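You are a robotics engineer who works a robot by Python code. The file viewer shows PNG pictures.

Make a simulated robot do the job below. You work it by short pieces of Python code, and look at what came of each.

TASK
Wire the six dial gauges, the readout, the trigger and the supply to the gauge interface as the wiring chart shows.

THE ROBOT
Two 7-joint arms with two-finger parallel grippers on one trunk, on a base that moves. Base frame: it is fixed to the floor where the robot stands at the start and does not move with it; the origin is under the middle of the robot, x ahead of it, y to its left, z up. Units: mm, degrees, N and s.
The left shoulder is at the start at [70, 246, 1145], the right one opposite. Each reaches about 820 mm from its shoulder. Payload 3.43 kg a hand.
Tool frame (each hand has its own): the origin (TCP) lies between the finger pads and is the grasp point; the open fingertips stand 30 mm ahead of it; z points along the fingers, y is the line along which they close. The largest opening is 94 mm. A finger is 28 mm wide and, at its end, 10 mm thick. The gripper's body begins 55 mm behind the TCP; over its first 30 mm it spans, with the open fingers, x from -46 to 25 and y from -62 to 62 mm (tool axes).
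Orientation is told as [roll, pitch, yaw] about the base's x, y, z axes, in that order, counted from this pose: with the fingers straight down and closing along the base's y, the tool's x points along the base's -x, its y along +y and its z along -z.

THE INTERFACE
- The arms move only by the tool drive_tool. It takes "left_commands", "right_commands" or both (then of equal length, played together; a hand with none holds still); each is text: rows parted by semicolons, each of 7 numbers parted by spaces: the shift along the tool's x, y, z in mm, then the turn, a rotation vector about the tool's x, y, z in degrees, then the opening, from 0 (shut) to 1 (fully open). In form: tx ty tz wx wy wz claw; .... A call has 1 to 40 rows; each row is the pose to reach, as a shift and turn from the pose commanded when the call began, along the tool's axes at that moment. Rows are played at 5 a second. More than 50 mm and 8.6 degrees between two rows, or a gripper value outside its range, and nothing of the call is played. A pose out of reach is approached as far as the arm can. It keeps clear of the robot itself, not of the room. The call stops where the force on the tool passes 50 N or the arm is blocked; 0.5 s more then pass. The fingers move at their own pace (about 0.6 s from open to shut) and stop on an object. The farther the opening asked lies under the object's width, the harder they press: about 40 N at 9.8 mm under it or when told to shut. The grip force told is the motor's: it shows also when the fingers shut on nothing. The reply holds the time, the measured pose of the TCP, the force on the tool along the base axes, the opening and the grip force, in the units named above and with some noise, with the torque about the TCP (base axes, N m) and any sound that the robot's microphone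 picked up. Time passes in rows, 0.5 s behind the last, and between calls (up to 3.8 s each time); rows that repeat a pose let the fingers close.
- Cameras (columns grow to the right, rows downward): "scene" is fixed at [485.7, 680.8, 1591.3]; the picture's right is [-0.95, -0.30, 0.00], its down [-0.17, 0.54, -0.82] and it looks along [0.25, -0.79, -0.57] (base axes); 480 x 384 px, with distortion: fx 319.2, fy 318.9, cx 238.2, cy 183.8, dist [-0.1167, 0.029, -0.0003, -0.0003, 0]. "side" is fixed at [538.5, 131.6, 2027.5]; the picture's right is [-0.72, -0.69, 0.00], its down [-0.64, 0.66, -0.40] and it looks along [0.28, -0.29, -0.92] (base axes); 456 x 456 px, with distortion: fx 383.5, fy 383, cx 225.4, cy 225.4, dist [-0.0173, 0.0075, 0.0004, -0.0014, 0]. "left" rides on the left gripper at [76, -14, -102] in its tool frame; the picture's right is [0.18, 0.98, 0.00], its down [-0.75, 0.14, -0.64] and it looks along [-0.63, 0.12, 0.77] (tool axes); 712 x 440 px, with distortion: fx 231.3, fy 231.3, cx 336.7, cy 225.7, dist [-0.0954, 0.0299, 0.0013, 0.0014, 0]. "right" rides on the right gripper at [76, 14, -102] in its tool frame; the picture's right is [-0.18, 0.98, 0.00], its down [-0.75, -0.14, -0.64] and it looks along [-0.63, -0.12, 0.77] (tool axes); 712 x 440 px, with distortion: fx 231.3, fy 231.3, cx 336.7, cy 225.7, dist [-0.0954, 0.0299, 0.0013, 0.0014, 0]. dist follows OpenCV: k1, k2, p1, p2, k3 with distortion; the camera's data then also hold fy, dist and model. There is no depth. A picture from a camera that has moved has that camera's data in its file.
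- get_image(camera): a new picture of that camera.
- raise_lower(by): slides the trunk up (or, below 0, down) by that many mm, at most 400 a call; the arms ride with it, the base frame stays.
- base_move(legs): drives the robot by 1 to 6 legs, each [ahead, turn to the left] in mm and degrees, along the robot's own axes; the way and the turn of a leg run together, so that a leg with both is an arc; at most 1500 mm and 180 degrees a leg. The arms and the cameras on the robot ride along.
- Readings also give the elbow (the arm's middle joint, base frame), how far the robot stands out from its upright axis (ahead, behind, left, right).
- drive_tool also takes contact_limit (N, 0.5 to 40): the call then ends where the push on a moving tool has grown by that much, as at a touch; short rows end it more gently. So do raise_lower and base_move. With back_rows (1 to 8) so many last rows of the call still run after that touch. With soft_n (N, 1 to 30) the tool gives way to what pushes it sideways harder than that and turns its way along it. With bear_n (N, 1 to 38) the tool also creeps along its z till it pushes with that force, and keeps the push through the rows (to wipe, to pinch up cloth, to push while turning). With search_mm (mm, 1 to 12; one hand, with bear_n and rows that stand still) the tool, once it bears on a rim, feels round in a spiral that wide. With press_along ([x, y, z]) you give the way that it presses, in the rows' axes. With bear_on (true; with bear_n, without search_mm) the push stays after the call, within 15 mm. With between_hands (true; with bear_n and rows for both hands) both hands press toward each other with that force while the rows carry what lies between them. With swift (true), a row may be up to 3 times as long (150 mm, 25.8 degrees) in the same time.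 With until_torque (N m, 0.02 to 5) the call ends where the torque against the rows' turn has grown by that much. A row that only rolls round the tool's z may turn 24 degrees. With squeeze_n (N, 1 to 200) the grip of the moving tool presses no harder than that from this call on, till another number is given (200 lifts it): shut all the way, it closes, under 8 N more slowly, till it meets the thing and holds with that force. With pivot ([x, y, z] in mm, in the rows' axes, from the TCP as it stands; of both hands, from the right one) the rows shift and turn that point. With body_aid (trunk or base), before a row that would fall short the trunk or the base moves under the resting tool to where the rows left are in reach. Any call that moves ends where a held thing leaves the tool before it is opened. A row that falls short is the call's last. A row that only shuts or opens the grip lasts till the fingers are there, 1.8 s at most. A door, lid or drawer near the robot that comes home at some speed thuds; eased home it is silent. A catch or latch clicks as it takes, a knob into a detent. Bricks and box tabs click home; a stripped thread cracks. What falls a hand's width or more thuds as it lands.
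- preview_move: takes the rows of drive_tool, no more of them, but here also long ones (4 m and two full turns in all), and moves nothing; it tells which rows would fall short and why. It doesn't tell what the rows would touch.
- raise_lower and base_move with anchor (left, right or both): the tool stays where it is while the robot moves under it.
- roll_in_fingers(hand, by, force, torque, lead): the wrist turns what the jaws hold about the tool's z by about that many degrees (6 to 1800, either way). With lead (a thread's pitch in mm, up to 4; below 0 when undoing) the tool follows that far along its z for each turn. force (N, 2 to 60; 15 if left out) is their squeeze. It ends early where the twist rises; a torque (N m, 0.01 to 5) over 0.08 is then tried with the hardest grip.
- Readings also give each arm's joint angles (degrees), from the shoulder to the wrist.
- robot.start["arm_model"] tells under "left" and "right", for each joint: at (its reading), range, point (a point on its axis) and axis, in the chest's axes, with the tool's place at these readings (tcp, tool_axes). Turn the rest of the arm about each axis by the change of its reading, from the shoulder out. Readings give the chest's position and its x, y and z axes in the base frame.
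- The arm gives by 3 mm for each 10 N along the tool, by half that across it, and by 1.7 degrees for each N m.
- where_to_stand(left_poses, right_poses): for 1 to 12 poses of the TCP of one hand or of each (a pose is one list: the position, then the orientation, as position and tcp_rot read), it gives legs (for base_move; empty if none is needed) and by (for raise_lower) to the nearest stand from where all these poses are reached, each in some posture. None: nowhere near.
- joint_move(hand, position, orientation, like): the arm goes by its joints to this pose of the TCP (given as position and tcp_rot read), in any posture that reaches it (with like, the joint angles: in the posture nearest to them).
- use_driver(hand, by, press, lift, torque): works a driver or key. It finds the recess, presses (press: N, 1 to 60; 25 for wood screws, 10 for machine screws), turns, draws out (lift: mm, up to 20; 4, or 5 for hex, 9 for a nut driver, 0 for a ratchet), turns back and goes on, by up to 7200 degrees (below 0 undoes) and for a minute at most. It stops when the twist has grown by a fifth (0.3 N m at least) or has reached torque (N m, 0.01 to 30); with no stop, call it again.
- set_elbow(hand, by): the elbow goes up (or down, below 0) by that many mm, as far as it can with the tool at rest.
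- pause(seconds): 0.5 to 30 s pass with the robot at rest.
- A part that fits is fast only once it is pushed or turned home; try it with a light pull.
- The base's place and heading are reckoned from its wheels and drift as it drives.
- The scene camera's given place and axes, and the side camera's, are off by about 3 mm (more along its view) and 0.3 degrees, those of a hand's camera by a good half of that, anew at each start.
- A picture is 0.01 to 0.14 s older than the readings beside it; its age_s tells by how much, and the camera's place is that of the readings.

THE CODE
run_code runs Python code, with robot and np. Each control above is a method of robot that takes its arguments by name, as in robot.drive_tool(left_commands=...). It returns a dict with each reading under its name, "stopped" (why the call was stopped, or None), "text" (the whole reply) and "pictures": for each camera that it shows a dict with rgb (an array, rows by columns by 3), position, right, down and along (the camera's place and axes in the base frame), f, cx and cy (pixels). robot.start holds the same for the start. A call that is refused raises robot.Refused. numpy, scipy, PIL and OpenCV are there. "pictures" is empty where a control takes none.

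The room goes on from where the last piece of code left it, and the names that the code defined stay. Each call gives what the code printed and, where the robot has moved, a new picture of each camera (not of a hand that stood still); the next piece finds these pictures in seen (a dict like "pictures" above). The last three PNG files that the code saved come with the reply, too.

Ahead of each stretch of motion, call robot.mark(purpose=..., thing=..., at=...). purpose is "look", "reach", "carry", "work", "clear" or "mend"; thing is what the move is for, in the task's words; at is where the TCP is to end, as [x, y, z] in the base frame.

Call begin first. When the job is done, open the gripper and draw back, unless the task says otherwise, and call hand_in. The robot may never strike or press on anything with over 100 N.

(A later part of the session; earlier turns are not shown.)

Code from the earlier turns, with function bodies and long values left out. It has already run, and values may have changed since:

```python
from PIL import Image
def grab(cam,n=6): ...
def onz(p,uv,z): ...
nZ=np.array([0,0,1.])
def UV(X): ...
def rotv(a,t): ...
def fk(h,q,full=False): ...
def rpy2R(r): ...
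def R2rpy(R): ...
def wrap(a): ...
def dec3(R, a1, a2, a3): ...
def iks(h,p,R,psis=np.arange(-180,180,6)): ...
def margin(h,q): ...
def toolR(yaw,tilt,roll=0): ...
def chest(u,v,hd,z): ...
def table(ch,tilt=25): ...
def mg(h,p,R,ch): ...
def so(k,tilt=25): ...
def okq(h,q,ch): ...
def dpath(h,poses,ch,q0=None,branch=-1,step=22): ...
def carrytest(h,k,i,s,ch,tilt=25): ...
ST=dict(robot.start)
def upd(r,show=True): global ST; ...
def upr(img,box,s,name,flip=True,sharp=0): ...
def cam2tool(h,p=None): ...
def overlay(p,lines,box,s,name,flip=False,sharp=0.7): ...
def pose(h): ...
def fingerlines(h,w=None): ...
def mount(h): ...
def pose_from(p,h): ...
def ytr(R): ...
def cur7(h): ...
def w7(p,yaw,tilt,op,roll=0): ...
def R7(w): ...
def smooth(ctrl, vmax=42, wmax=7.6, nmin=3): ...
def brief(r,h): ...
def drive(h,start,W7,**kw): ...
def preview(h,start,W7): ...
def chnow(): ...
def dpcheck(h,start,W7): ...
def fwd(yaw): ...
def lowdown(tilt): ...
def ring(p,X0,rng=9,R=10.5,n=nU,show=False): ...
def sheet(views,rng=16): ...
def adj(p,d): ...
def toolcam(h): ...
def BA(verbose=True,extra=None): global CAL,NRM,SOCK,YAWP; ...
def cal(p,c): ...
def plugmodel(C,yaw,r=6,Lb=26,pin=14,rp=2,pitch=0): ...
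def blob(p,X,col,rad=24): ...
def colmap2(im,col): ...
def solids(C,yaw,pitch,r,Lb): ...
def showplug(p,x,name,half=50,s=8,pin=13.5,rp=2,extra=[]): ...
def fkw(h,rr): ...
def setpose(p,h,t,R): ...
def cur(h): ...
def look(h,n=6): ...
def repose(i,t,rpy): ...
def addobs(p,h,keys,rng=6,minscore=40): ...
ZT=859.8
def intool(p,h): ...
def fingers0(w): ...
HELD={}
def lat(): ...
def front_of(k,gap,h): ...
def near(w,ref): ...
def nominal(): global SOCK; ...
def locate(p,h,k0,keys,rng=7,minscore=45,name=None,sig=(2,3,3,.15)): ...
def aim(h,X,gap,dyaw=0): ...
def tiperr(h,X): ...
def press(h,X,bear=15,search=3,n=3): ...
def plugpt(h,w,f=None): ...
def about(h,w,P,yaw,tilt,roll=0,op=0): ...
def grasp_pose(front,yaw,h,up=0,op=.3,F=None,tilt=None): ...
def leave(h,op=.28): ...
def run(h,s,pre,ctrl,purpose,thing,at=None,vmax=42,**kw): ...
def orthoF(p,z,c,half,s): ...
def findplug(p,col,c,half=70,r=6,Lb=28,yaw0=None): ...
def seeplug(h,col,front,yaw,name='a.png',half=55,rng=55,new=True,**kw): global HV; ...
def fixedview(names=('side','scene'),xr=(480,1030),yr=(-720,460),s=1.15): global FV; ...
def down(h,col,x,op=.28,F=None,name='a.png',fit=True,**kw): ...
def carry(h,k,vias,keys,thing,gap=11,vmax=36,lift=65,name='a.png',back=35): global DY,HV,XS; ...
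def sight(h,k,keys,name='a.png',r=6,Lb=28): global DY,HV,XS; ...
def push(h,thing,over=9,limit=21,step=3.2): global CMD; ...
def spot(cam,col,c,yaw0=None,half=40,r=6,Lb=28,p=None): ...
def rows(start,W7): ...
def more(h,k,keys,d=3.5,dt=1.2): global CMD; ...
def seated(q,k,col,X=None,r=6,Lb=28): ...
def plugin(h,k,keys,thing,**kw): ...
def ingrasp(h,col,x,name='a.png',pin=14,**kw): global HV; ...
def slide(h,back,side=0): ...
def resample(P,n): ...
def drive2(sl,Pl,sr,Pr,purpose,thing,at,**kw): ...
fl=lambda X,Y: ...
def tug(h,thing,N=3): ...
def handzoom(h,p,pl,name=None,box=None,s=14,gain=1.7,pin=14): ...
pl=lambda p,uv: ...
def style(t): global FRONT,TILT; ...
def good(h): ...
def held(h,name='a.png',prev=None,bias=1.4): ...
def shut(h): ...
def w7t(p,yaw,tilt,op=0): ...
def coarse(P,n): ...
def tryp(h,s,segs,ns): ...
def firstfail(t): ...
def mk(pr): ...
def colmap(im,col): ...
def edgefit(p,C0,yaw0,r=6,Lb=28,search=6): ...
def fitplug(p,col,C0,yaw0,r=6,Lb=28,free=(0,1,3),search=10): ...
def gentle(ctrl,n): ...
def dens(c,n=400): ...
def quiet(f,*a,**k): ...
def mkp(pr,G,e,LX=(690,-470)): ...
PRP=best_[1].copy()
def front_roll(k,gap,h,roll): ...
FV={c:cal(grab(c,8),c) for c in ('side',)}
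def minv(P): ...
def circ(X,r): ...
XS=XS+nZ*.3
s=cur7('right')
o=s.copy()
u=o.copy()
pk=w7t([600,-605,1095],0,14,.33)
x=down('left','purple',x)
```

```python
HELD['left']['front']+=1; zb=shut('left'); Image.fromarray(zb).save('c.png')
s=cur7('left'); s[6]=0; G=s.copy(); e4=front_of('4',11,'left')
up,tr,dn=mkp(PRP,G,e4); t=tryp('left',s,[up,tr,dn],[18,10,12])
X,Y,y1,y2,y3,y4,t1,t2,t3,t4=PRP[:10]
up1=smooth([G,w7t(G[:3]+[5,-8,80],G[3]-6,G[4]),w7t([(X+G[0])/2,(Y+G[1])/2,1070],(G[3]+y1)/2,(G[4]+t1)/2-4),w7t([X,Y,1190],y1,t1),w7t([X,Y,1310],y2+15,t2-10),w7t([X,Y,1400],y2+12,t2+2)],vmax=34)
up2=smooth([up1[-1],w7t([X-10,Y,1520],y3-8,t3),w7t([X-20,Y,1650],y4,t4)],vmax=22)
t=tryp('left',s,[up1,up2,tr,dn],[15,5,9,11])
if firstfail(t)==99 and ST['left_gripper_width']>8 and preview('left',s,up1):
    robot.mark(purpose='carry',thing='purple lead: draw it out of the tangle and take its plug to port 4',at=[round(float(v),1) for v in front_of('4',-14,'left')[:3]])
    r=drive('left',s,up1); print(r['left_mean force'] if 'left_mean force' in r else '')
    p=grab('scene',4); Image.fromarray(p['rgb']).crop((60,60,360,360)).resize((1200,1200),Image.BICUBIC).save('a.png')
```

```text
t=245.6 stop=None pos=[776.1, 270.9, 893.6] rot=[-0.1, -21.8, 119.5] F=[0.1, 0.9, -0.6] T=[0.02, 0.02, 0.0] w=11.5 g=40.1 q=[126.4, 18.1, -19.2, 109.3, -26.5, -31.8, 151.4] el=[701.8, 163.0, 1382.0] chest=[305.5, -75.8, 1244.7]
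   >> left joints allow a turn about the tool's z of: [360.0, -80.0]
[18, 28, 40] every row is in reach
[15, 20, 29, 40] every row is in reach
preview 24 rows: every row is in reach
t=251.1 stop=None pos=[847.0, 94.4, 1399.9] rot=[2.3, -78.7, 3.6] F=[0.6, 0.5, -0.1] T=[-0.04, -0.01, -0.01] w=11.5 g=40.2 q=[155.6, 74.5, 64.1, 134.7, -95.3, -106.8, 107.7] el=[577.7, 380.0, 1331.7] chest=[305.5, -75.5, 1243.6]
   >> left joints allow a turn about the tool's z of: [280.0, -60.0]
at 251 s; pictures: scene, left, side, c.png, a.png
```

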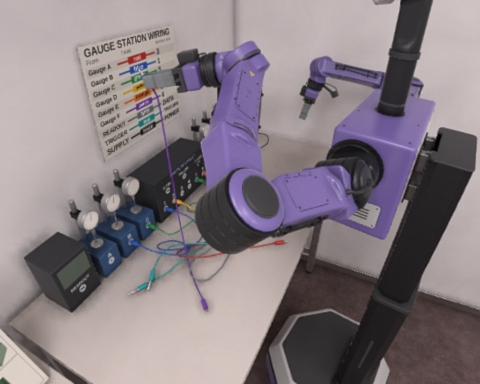

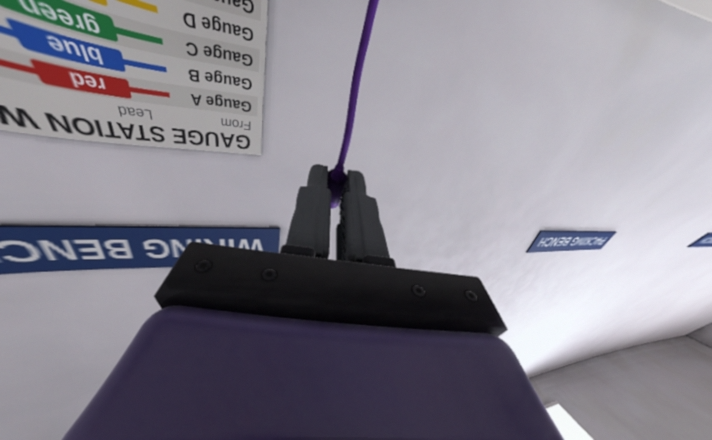

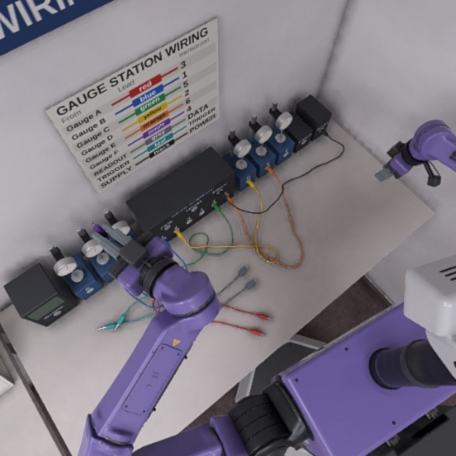

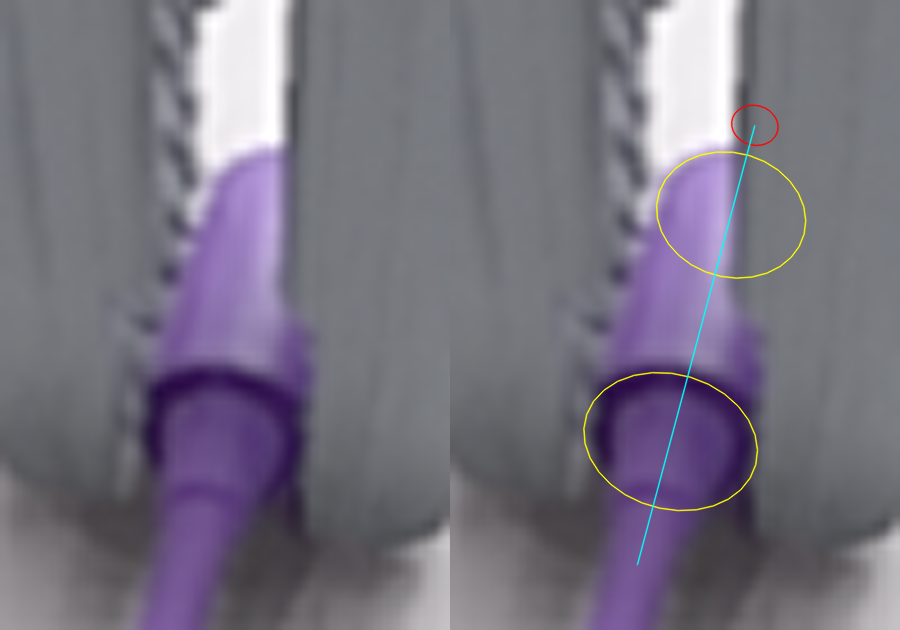

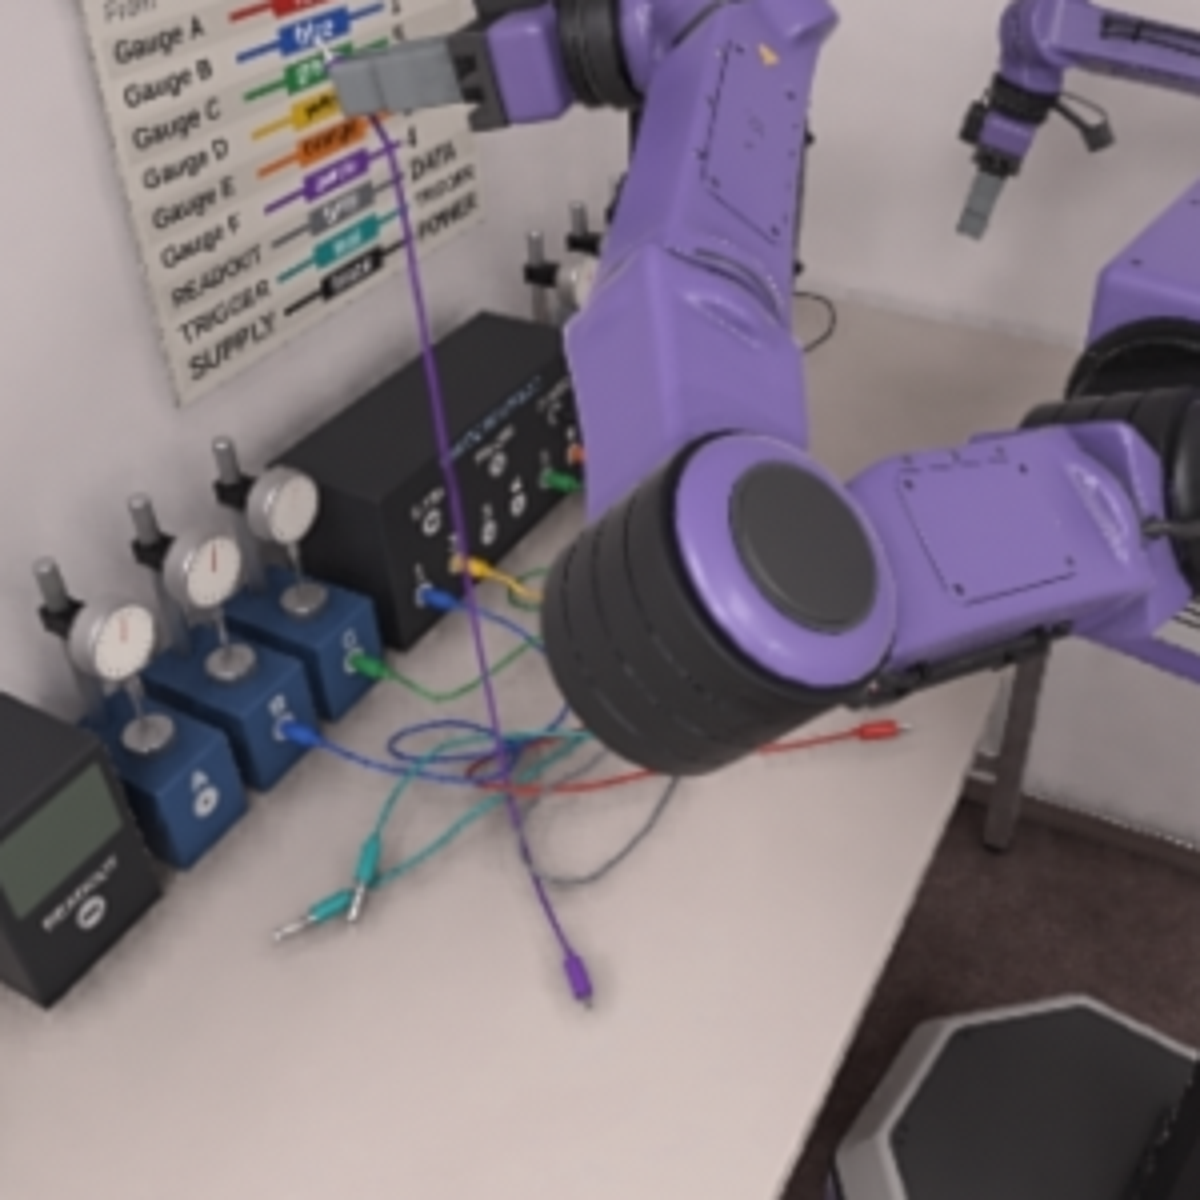

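```python
s=cur7('left'); s[6]=0
up2=smooth([s,w7t([X-10,Y,1520],y3-8,t3),w7t([X-22,Y+4,1665],y4,t4)],vmax=17)
if preview('left',s,up2):
    r=drive('left',s,up2)
    ims=[]
    for i in range(4):
        rr=robot.get_image(camera='scene'); p=rr['pictures']['scene']; ims.append(np.array(Image.fromarray(p['rgb']).crop((90,120,300,340)).resize((735,770),Image.BICUBIC))); print(rr.get('time'))
    Image.fromarray(np.vstack([np.hstack(ims[:2]),np.hstack(ims[2:])])).save('a.png')
```

```text
preview 18 rows: every row is in reach
t=255.3 stop=None pos=[825.2, 101.4, 1665.5] rot=[-179.6, -87.7, -171.1] F=[0.4, 0.4, -1.0] T=[-0.02, 0.03, -0.01] w=11.5 g=40.1 q=[154.9, 51.7, 88.6, 97.0, -92.3, -109.9, 86.7] el=[588.5, 309.7, 1428.3] chest=[305.7, -76.7, 1244.5]
   >> left joints allow a turn about the tool's z of: [260.0, -80.0]
None
None
None
None
at 255 s; pictures: scene, left, side, a.png
```

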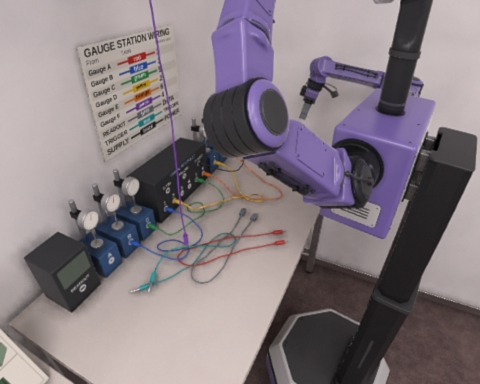

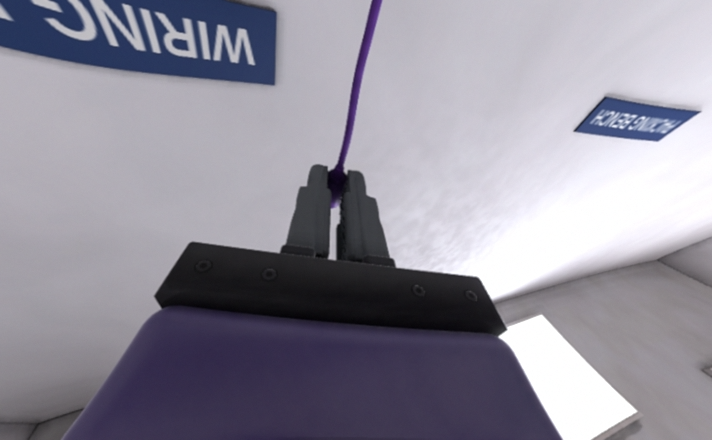

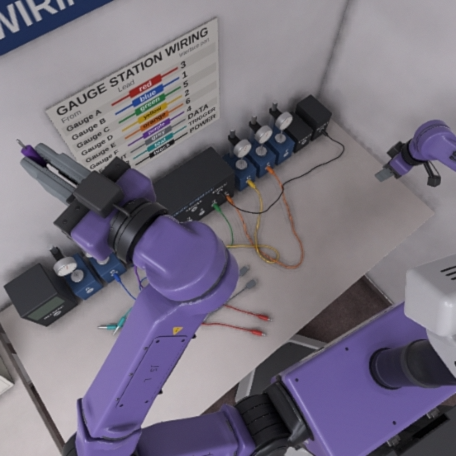

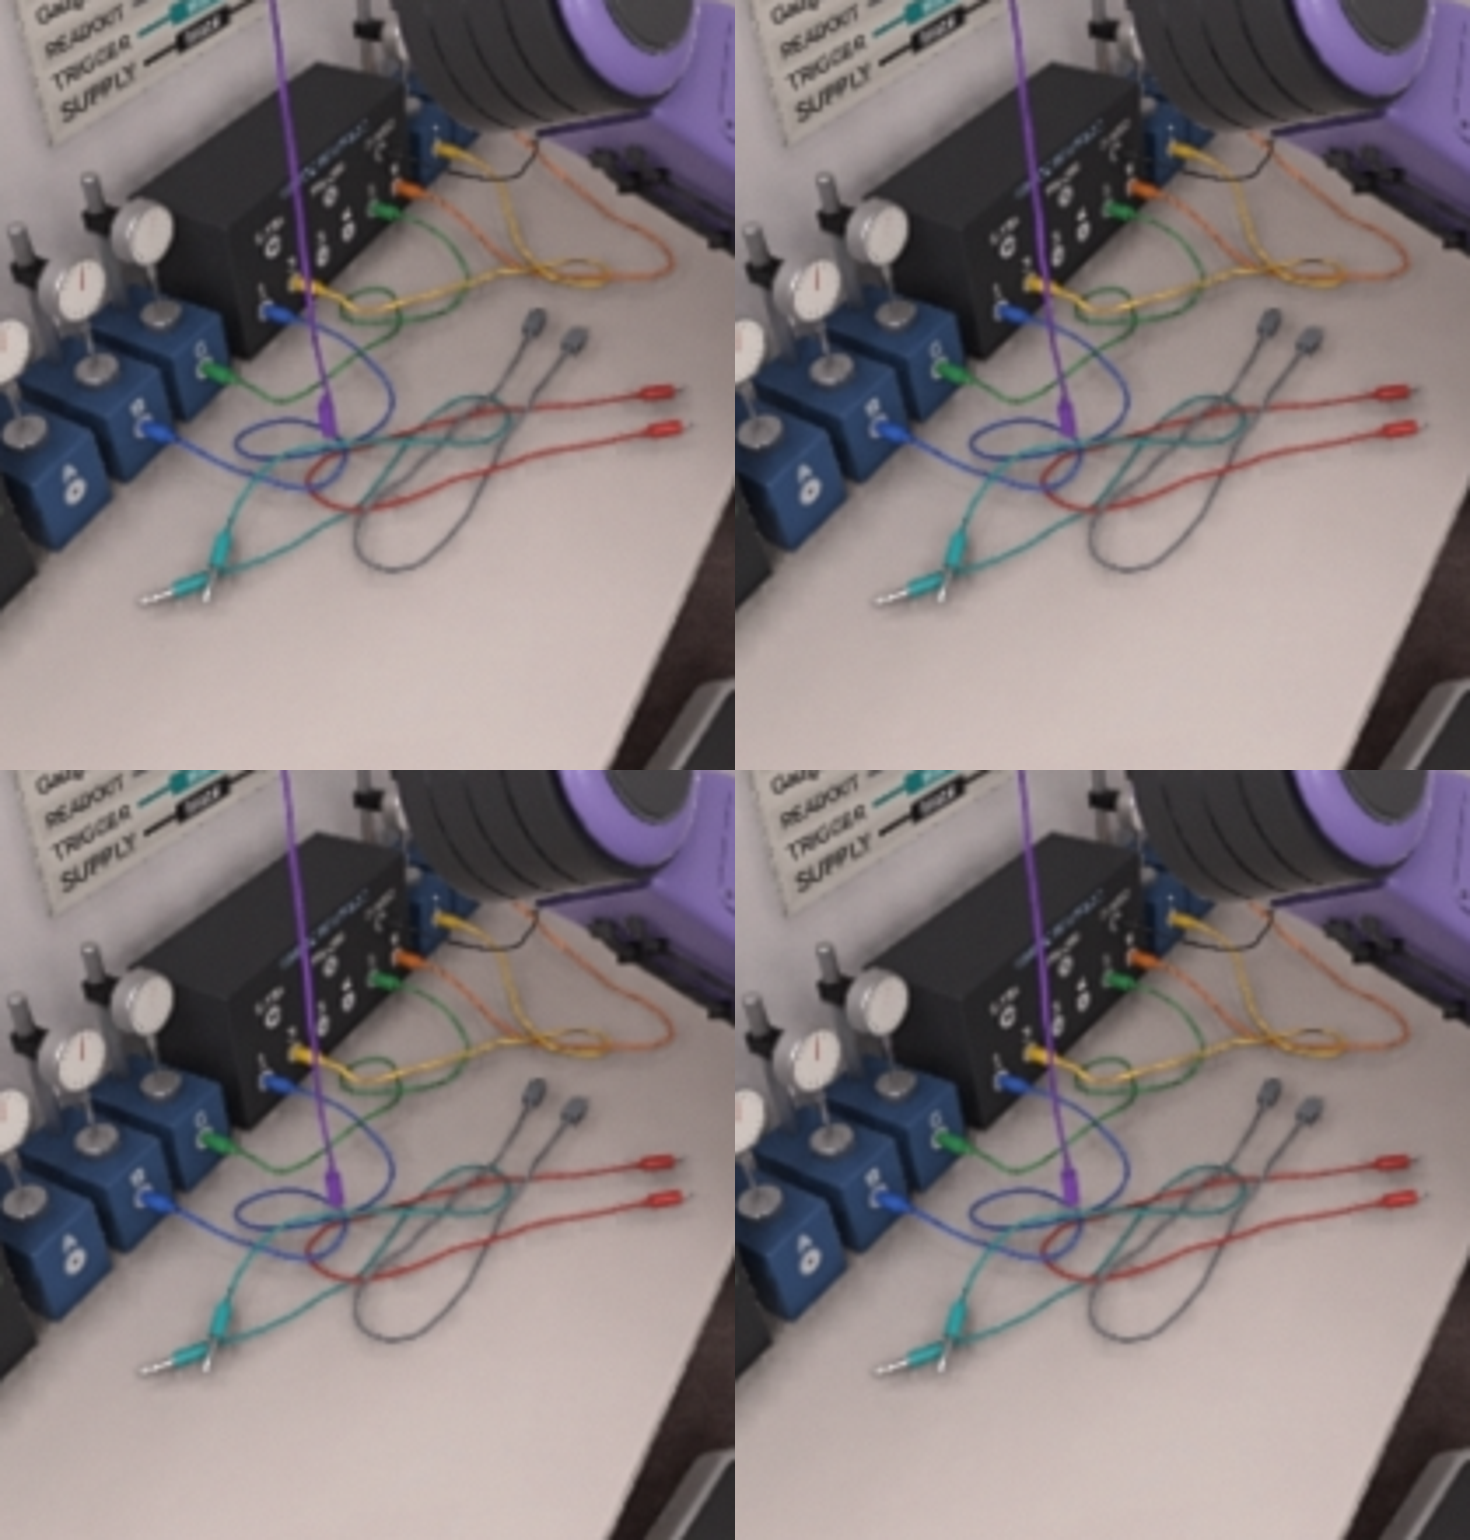

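```python
s=cur7('left'); print(s)
ims=[]
for i in range(6):
    rr=robot.get_image(camera='scene'); p=cal(rr['pictures']['scene'],'scene'); ims.append(np.array(Image.fromarray(p['rgb']).crop((155,205,225,275)).resize((490,490),Image.BICUBIC)))
Image.fromarray(np.vstack([np.hstack(ims[:3]),np.hstack(ims[3:])])).save('a.png')
for z in (980,960,940,920,900,866): print(z,np.round(onz(p,np.array([90+333/3.5,120+420/3.5]),z)))
Image.fromarray(grab('right',1)['rgb']).crop((532,80,712,260)).resize((1080,1080),Image.BICUBIC).save('b.png')
```

```text
[ 825.2   101.4  1665.5     9.3    92.3    -0.02    0.  ]
980 [810. 139. 980.]
960 [820. 121. 960.]
940 [831. 103. 940.]
920 [842.  85. 920.]
900 [852.  67. 900.]
866 [870.  37. 866.]
at 260 s; pictures: a.png, b.png
```

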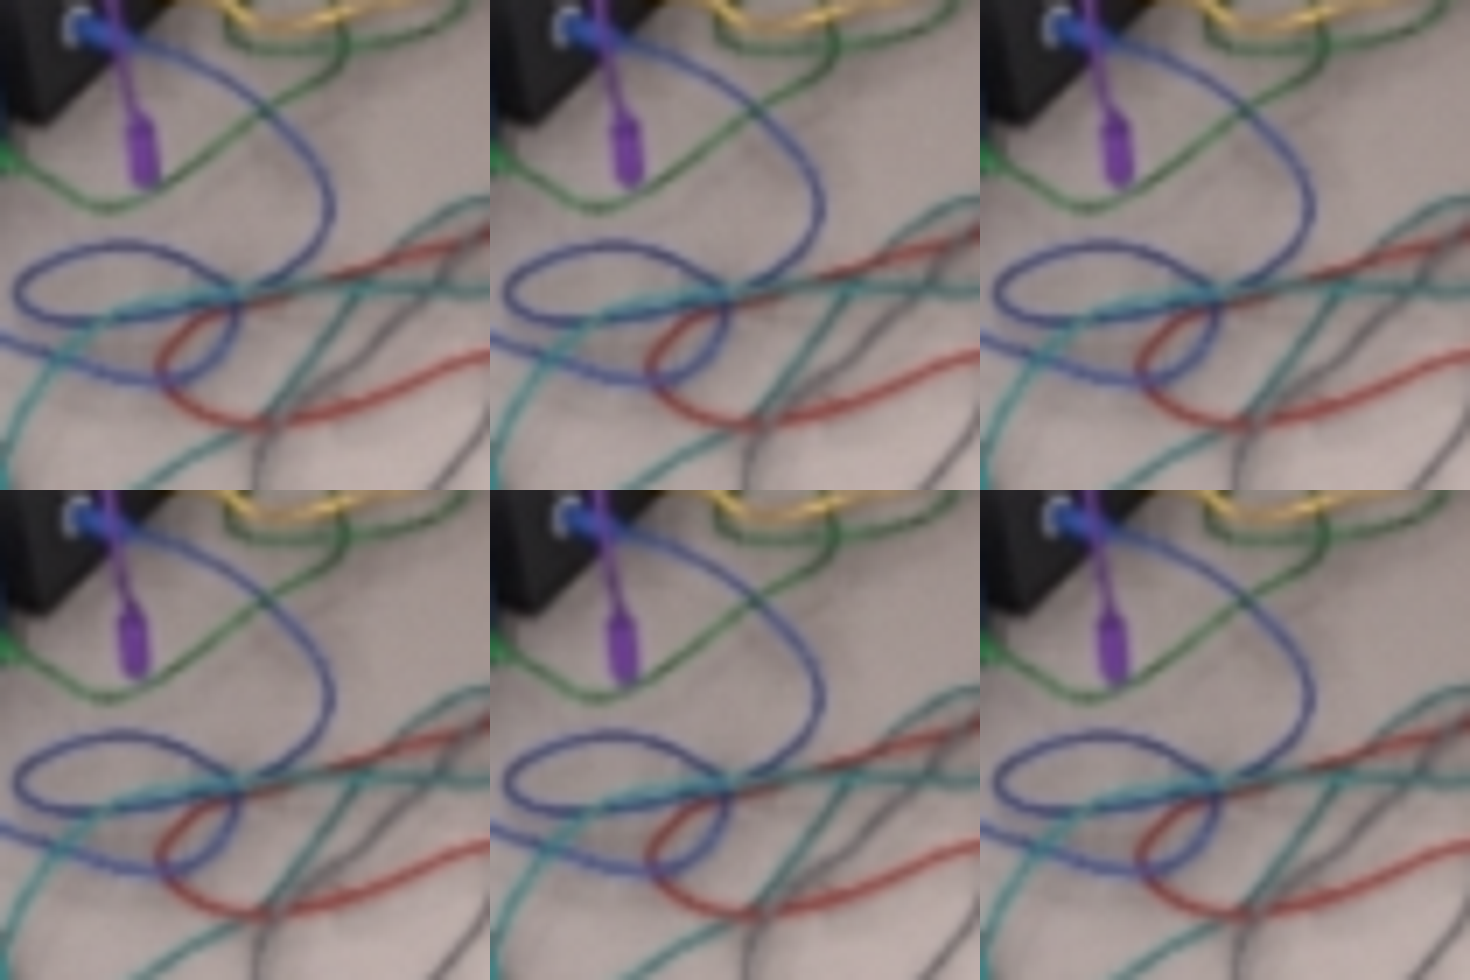

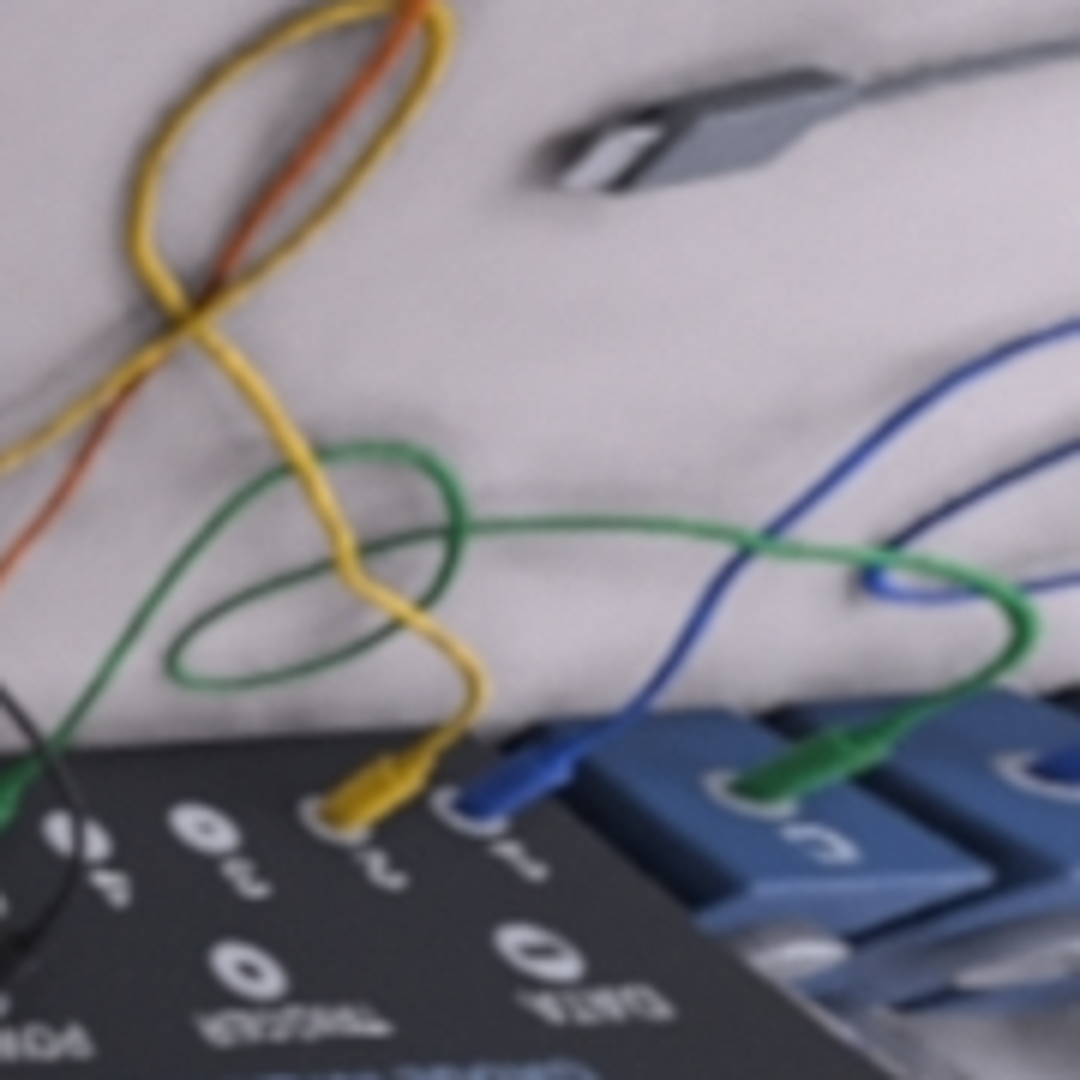

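```python
def trapez(ctrl,v=40,ramp=8.3):
    D=np.vstack([ctrl[0],smooth(ctrl,vmax=3,wmax=1)]); dl=np.r_[0,np.cumsum(np.linalg.norm(np.diff(D[:,:2],axis=0),axis=1))]; Lg=dl[-1]
    n=int(np.ceil(Lg/v+ramp)); t=np.linspace(0,n,n*20+1); vel=np.minimum(1,np.minimum(t,n-t)/ramp); S_=np.r_[0,np.cumsum((vel[1:]+vel[:-1])/2)]; S_=S_/S_[-1]*Lg
    return np.stack([np.interp(S_[20::20],dl,D[:,j]) for j in range(7)],1)
s=cur7('left'); s[6]=0; e4=front_of('4',11,'left')
def mk2(s,LX,y5,t5,y6,t6,e,zt=1635):
    tr=trapez([s,w7t([(s[0]+LX[0])/2+12,(s[1]+LX[1])/2,1675],(s[3]+y5)/2,(s[4]+t5)/2),w7t([LX[0],LX[1],zt],y5,t5)])
    dn=smooth([tr[-1],w7t([LX[0],LX[1],1560],y5,t5-4),w7t([790,-375,1400],y6,t6),w7t([850,-260,1180],-25,40),w7t(e[:3]-NRM*48+[0,-3,55],-10,23),e],vmax=34)
    return tr,dn
for LX in ((690,-500),(690,-485),(690,-470)):
    tr,dn=mk2(s,LX,-68,94,-64,68,e4); t=tryp('left',s,[tr,dn],[18,22]); print(len(tr),len(dn))
    if firstfail(t)==99: break
if firstfail(t)==99 and preview('left',s,tr):
    r=drive('left',s,tr)
    Image.fromarray(grab('right',1)['rgb']).resize((1424,880),Image.BICUBIC).save('a.png')
```

```text
[18, 40] left hand would fall short: row 16, 17, 18, 19 (row 16: the arm would meet the robot's body; short by 16.0 mm and 2.0 degrees; another posture of the arm reaches the last pose; with body_aid the robot looks for a place from which the rows are in reach)
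24 27
[18, 40] left hand would fall short: row 17, 18 (row 17: the arm would meet the robot's body; short by 14.0 mm and 2.0 degrees; another posture of the arm reaches the last pose; with body_aid the robot looks for a place from which the rows are in reach)
24 27
[18, 40] every row is in reach
23 27
preview 23 rows: every row is in reach
t=268.8 stop=None pos=[687.5, -470.6, 1636.2] rot=[-179.9, -85.8, 112.1] F=[-0.6, 0.2, -0.4] T=[0.04, 0.01, -0.03] w=11.5 g=39.6 q=[133.7, -14.2, 107.0, 45.2, -94.2, -40.2, 48.3] el=[599.4, -12.9, 1439.5] chest=[305.0, -77.0, 1244.2]
   >> left joints allow a turn about the tool's z of: [220.0, -120.0]
at 269 s; pictures: scene, left, side, a.png
```

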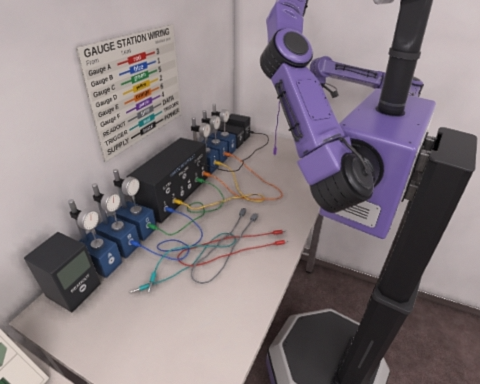

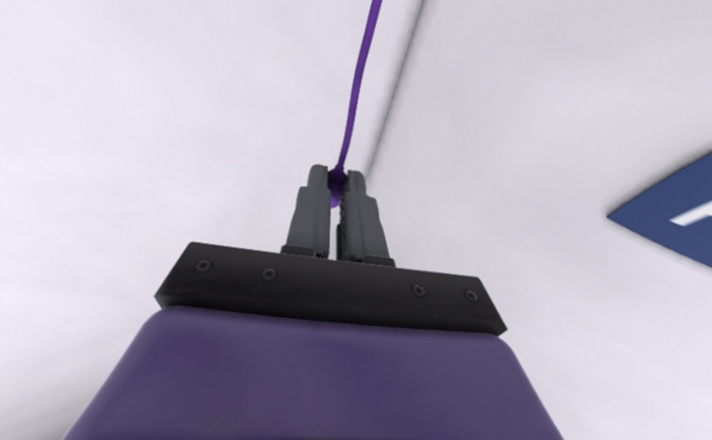

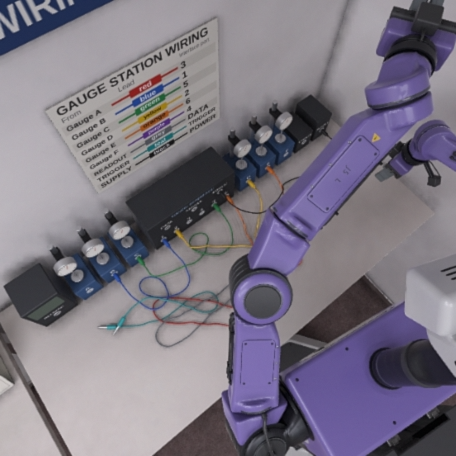

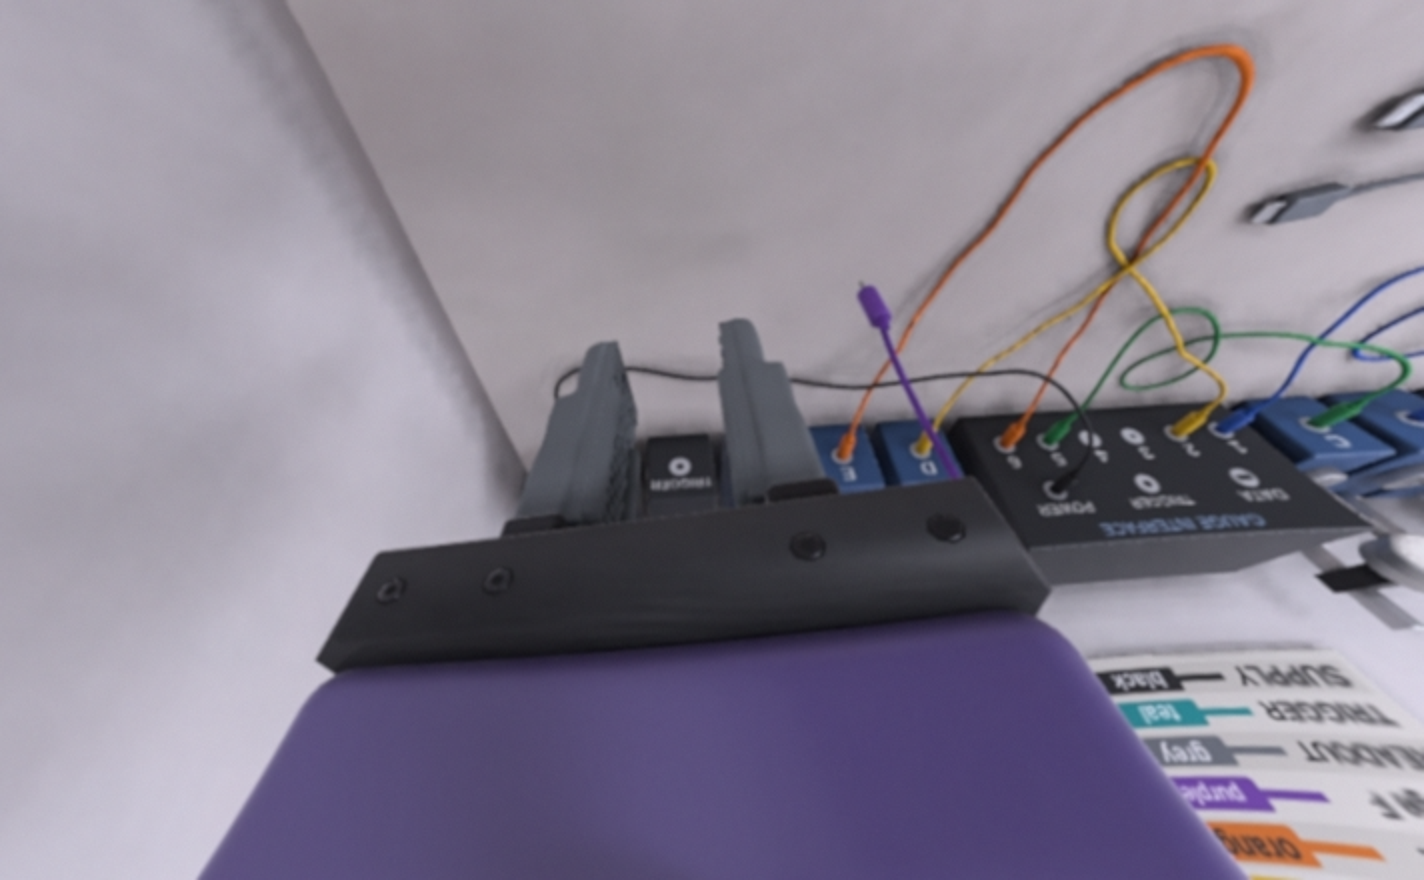

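```python
s=cur7('left'); s[6]=0; print(s)
dn=smooth([s,w7t([692,-468,1560],-68,90),w7t([790,-375,1400],-64,68),w7t([850,-260,1180],-25,40),w7t(e4[:3]-NRM*48+[0,-3,55],-10,23),e4],vmax=32)
if preview('left',s,dn):
    r=drive('left',s,dn); print(cur7('left')-e4)
    if not r['stopped']:
        sight('left','4',['2','3','4','5','6','TRIG','DATA','1']); held('left','c.png',prev=zb,bias=.4)
        Image.fromarray(grab('right',2)['rgb']).resize((1424,880),Image.BICUBIC).save('a.png')
```

```text
[ 687.5  -470.6  1636.2   -67.8    94.2    -0.01    0.  ]
preview 28 rows: every row is in reach
t=276.4 stop=None pos=[907.0, -189.7, 931.1] rot=[-0.3, -21.8, -8.3] F=[0.2, 0.4, -0.3] T=[-0.02, -0.01, 0.0] w=11.5 g=39.8 q=[94.1, 16.1, 60.8, 77.9, -85.1, -66.8, 97.6] el=[730.3, 105.2, 1253.7] chest=[305.6, -75.8, 1244.4]
   >> left joints allow a turn about the tool's z of: [270.0, -70.0]
[ 2.57  1.68 -0.87 -0.44  0.   -0.28  0.  ]
locate 4 from ['2', '3', '6', '1'] du dv dz dyaw [-0.18 -0.08 -0.02 -0.08] sd [0.26 0.21 0.19 0.12] res px [ 0.16  0.01 -0.77  0.28  0.08 -0.06  0.08 -0.2 ]
tip in/left/up [-8.52  1.66 -0.86]
at 276 s; pictures: scene, left, side, b.png, c.png, a.png
```

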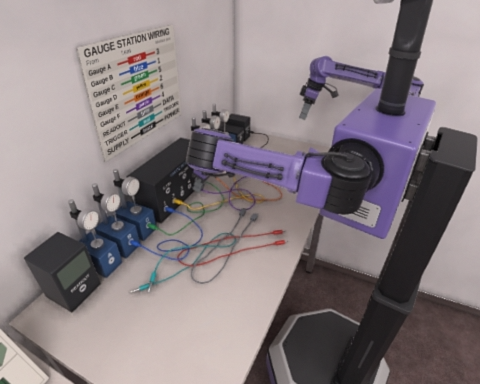

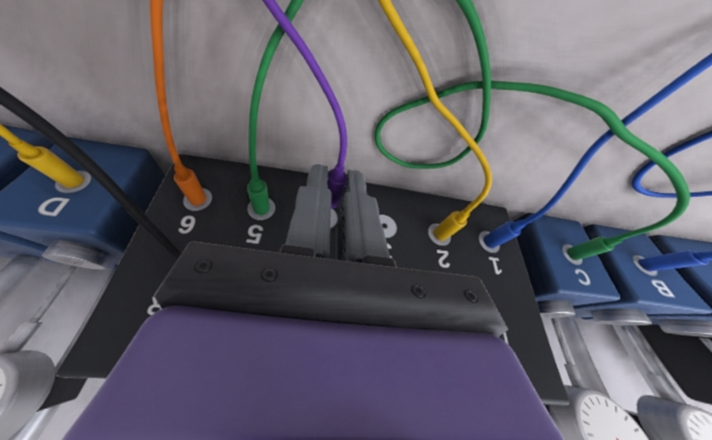

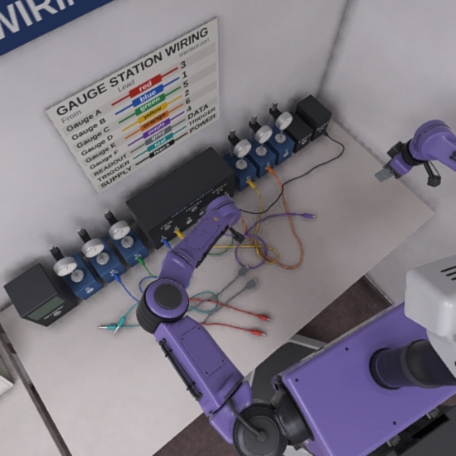

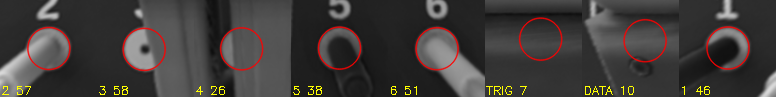

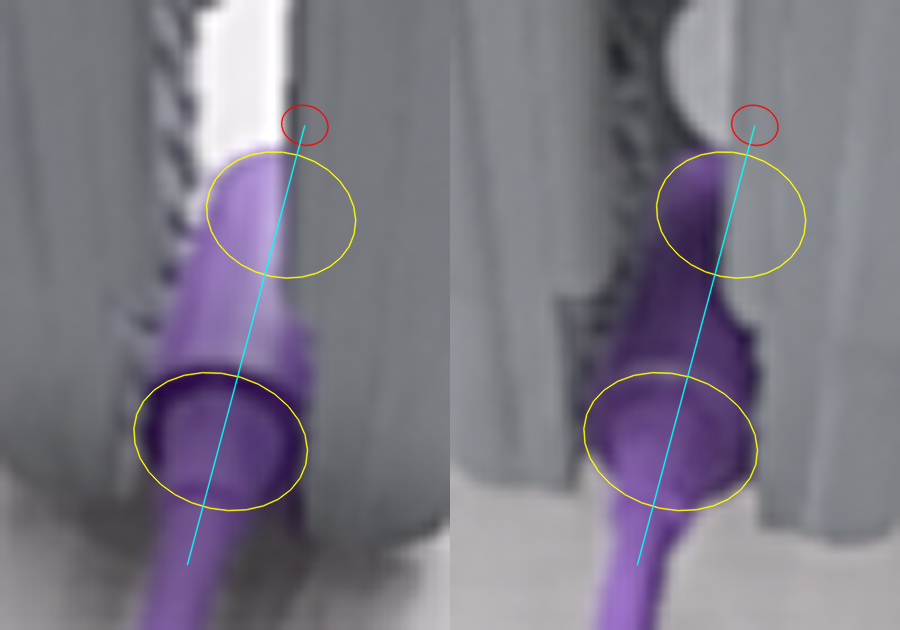

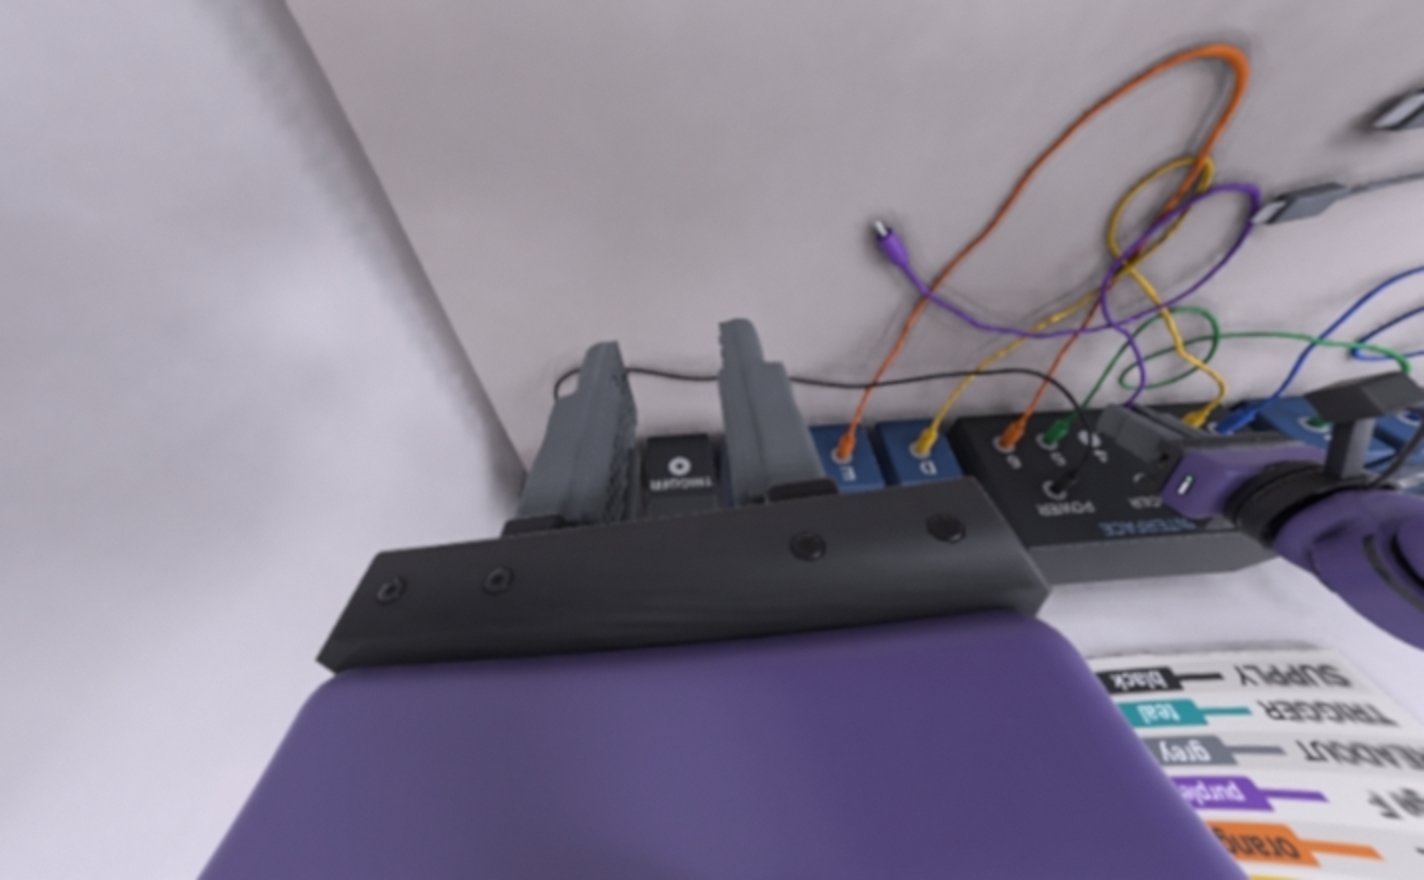

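```python
f=plugin('left','4',['1','2','3','5','6'],'purple lead plug in port 4',over=8)
```

```text
t=278.9 stop=None pos=[930.8, -194.8, 932.0] rot=[0.6, -21.7, -7.9] F=[-12.2, 9.0, 0.7] T=[0.22, 0.24, 0.24] w=11.5 g=40.0 q=[92.5, 12.7, 61.3, 69.2, -81.6, -67.1, 92.0] el=[730.4, 88.8, 1243.0] chest=[302.5, -74.6, 1244.5]
   >> left joints allow a turn about the tool's z of: [260.0, -80.0] | heard: snap
tip in/left/up [15.71  0.83 -0.03] mean F [-11.44, 7.33, 0.86]
locate 4 from ['1', '2', '3', '6'] du dv dz dyaw [ 1.13  0.46 -0.04  0.08] sd [0.2  0.15 0.16 0.1 ] res px [-0.03 -0.07  0.06  0.03 -0.04  0.24  0.   -0.16]
tip in/left/up [14.41  0.29 -0.  ]
t=279.8 stop=None pos=[930.5, -194.6, 931.7] rot=[0.3, -22.3, -7.8] F=[5.9, 1.6, -0.4] T=[0.04, -0.09, 0.06] w=11.5 g=40.2 q=[93.4, 13.4, 60.6, 71.4, -82.8, -66.4, 93.9] el=[732.2, 93.3, 1248.8] chest=[306.9, -76.3, 1244.2]
   >> left joints allow a turn about the tool's z of: [260.0, -80.0]
PULL N 2.7 [ 2.96  1.77 -0.8 ] depth 14.41 -> [14.37  0.31  0.13]
at 280 s; pictures: scene, left, side, b.png, a.png
```

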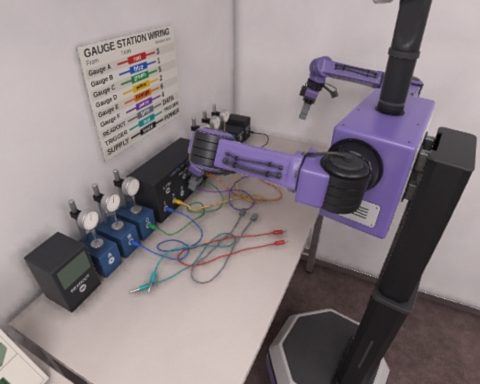

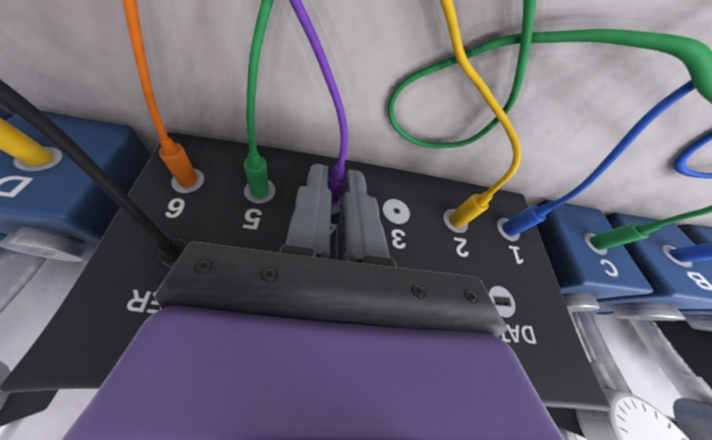

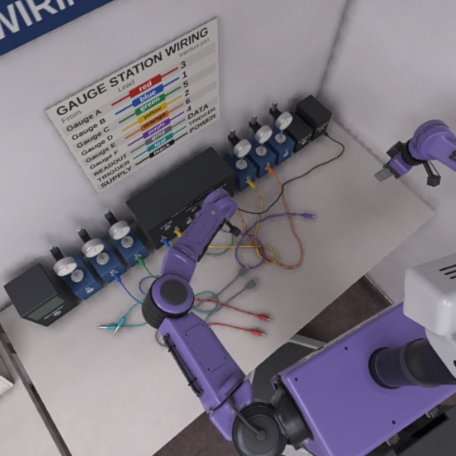

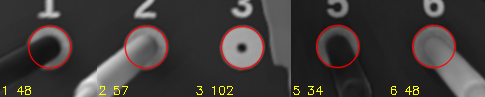

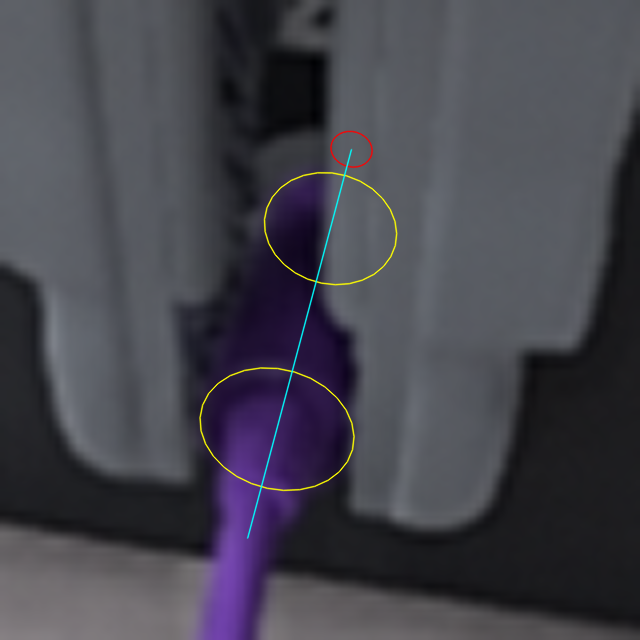

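```python
HR=look('right'); qR=cal(HR,'right'); c0=onz(qR,np.array([888,243])/2,ZT+6); print(c0)
xa=spot('right','purple',c0[:2],None,25,p=qR); showplug(qR,xa,'a.png',40,10)
im=fixedview(xr=(520,1000),yr=(-560,340),s=1.55); im.save('b.png')
xs=spot('side','purple',c0[:2],xa[3],25,p=FV['side'])
for c in ('side','scene'):
    spot(c,'red',(593,-97),-150,20,p=FV[c]); spot(c,'red',(580,-45),-150,20,p=FV[c])
```

```text
[ 704.93 -452.22  865.8 ]
right purple score 319 [ 698.27 -455.62  865.8  -144.79]
side purple score 268 [ 701.14 -454.24  865.8  -146.03]
side red score 256 [ 583.91  -98.62  865.8  -152.75]
side red score 268 [ 567.87  -53.3   865.8  -151.17]
scene red score 271 [ 584.29  -98.42  865.8  -152.5 ]
scene red score 293 [ 568.09  -54.41  865.8  -147.8 ]
at 280 s; pictures: a.png, b.png
```

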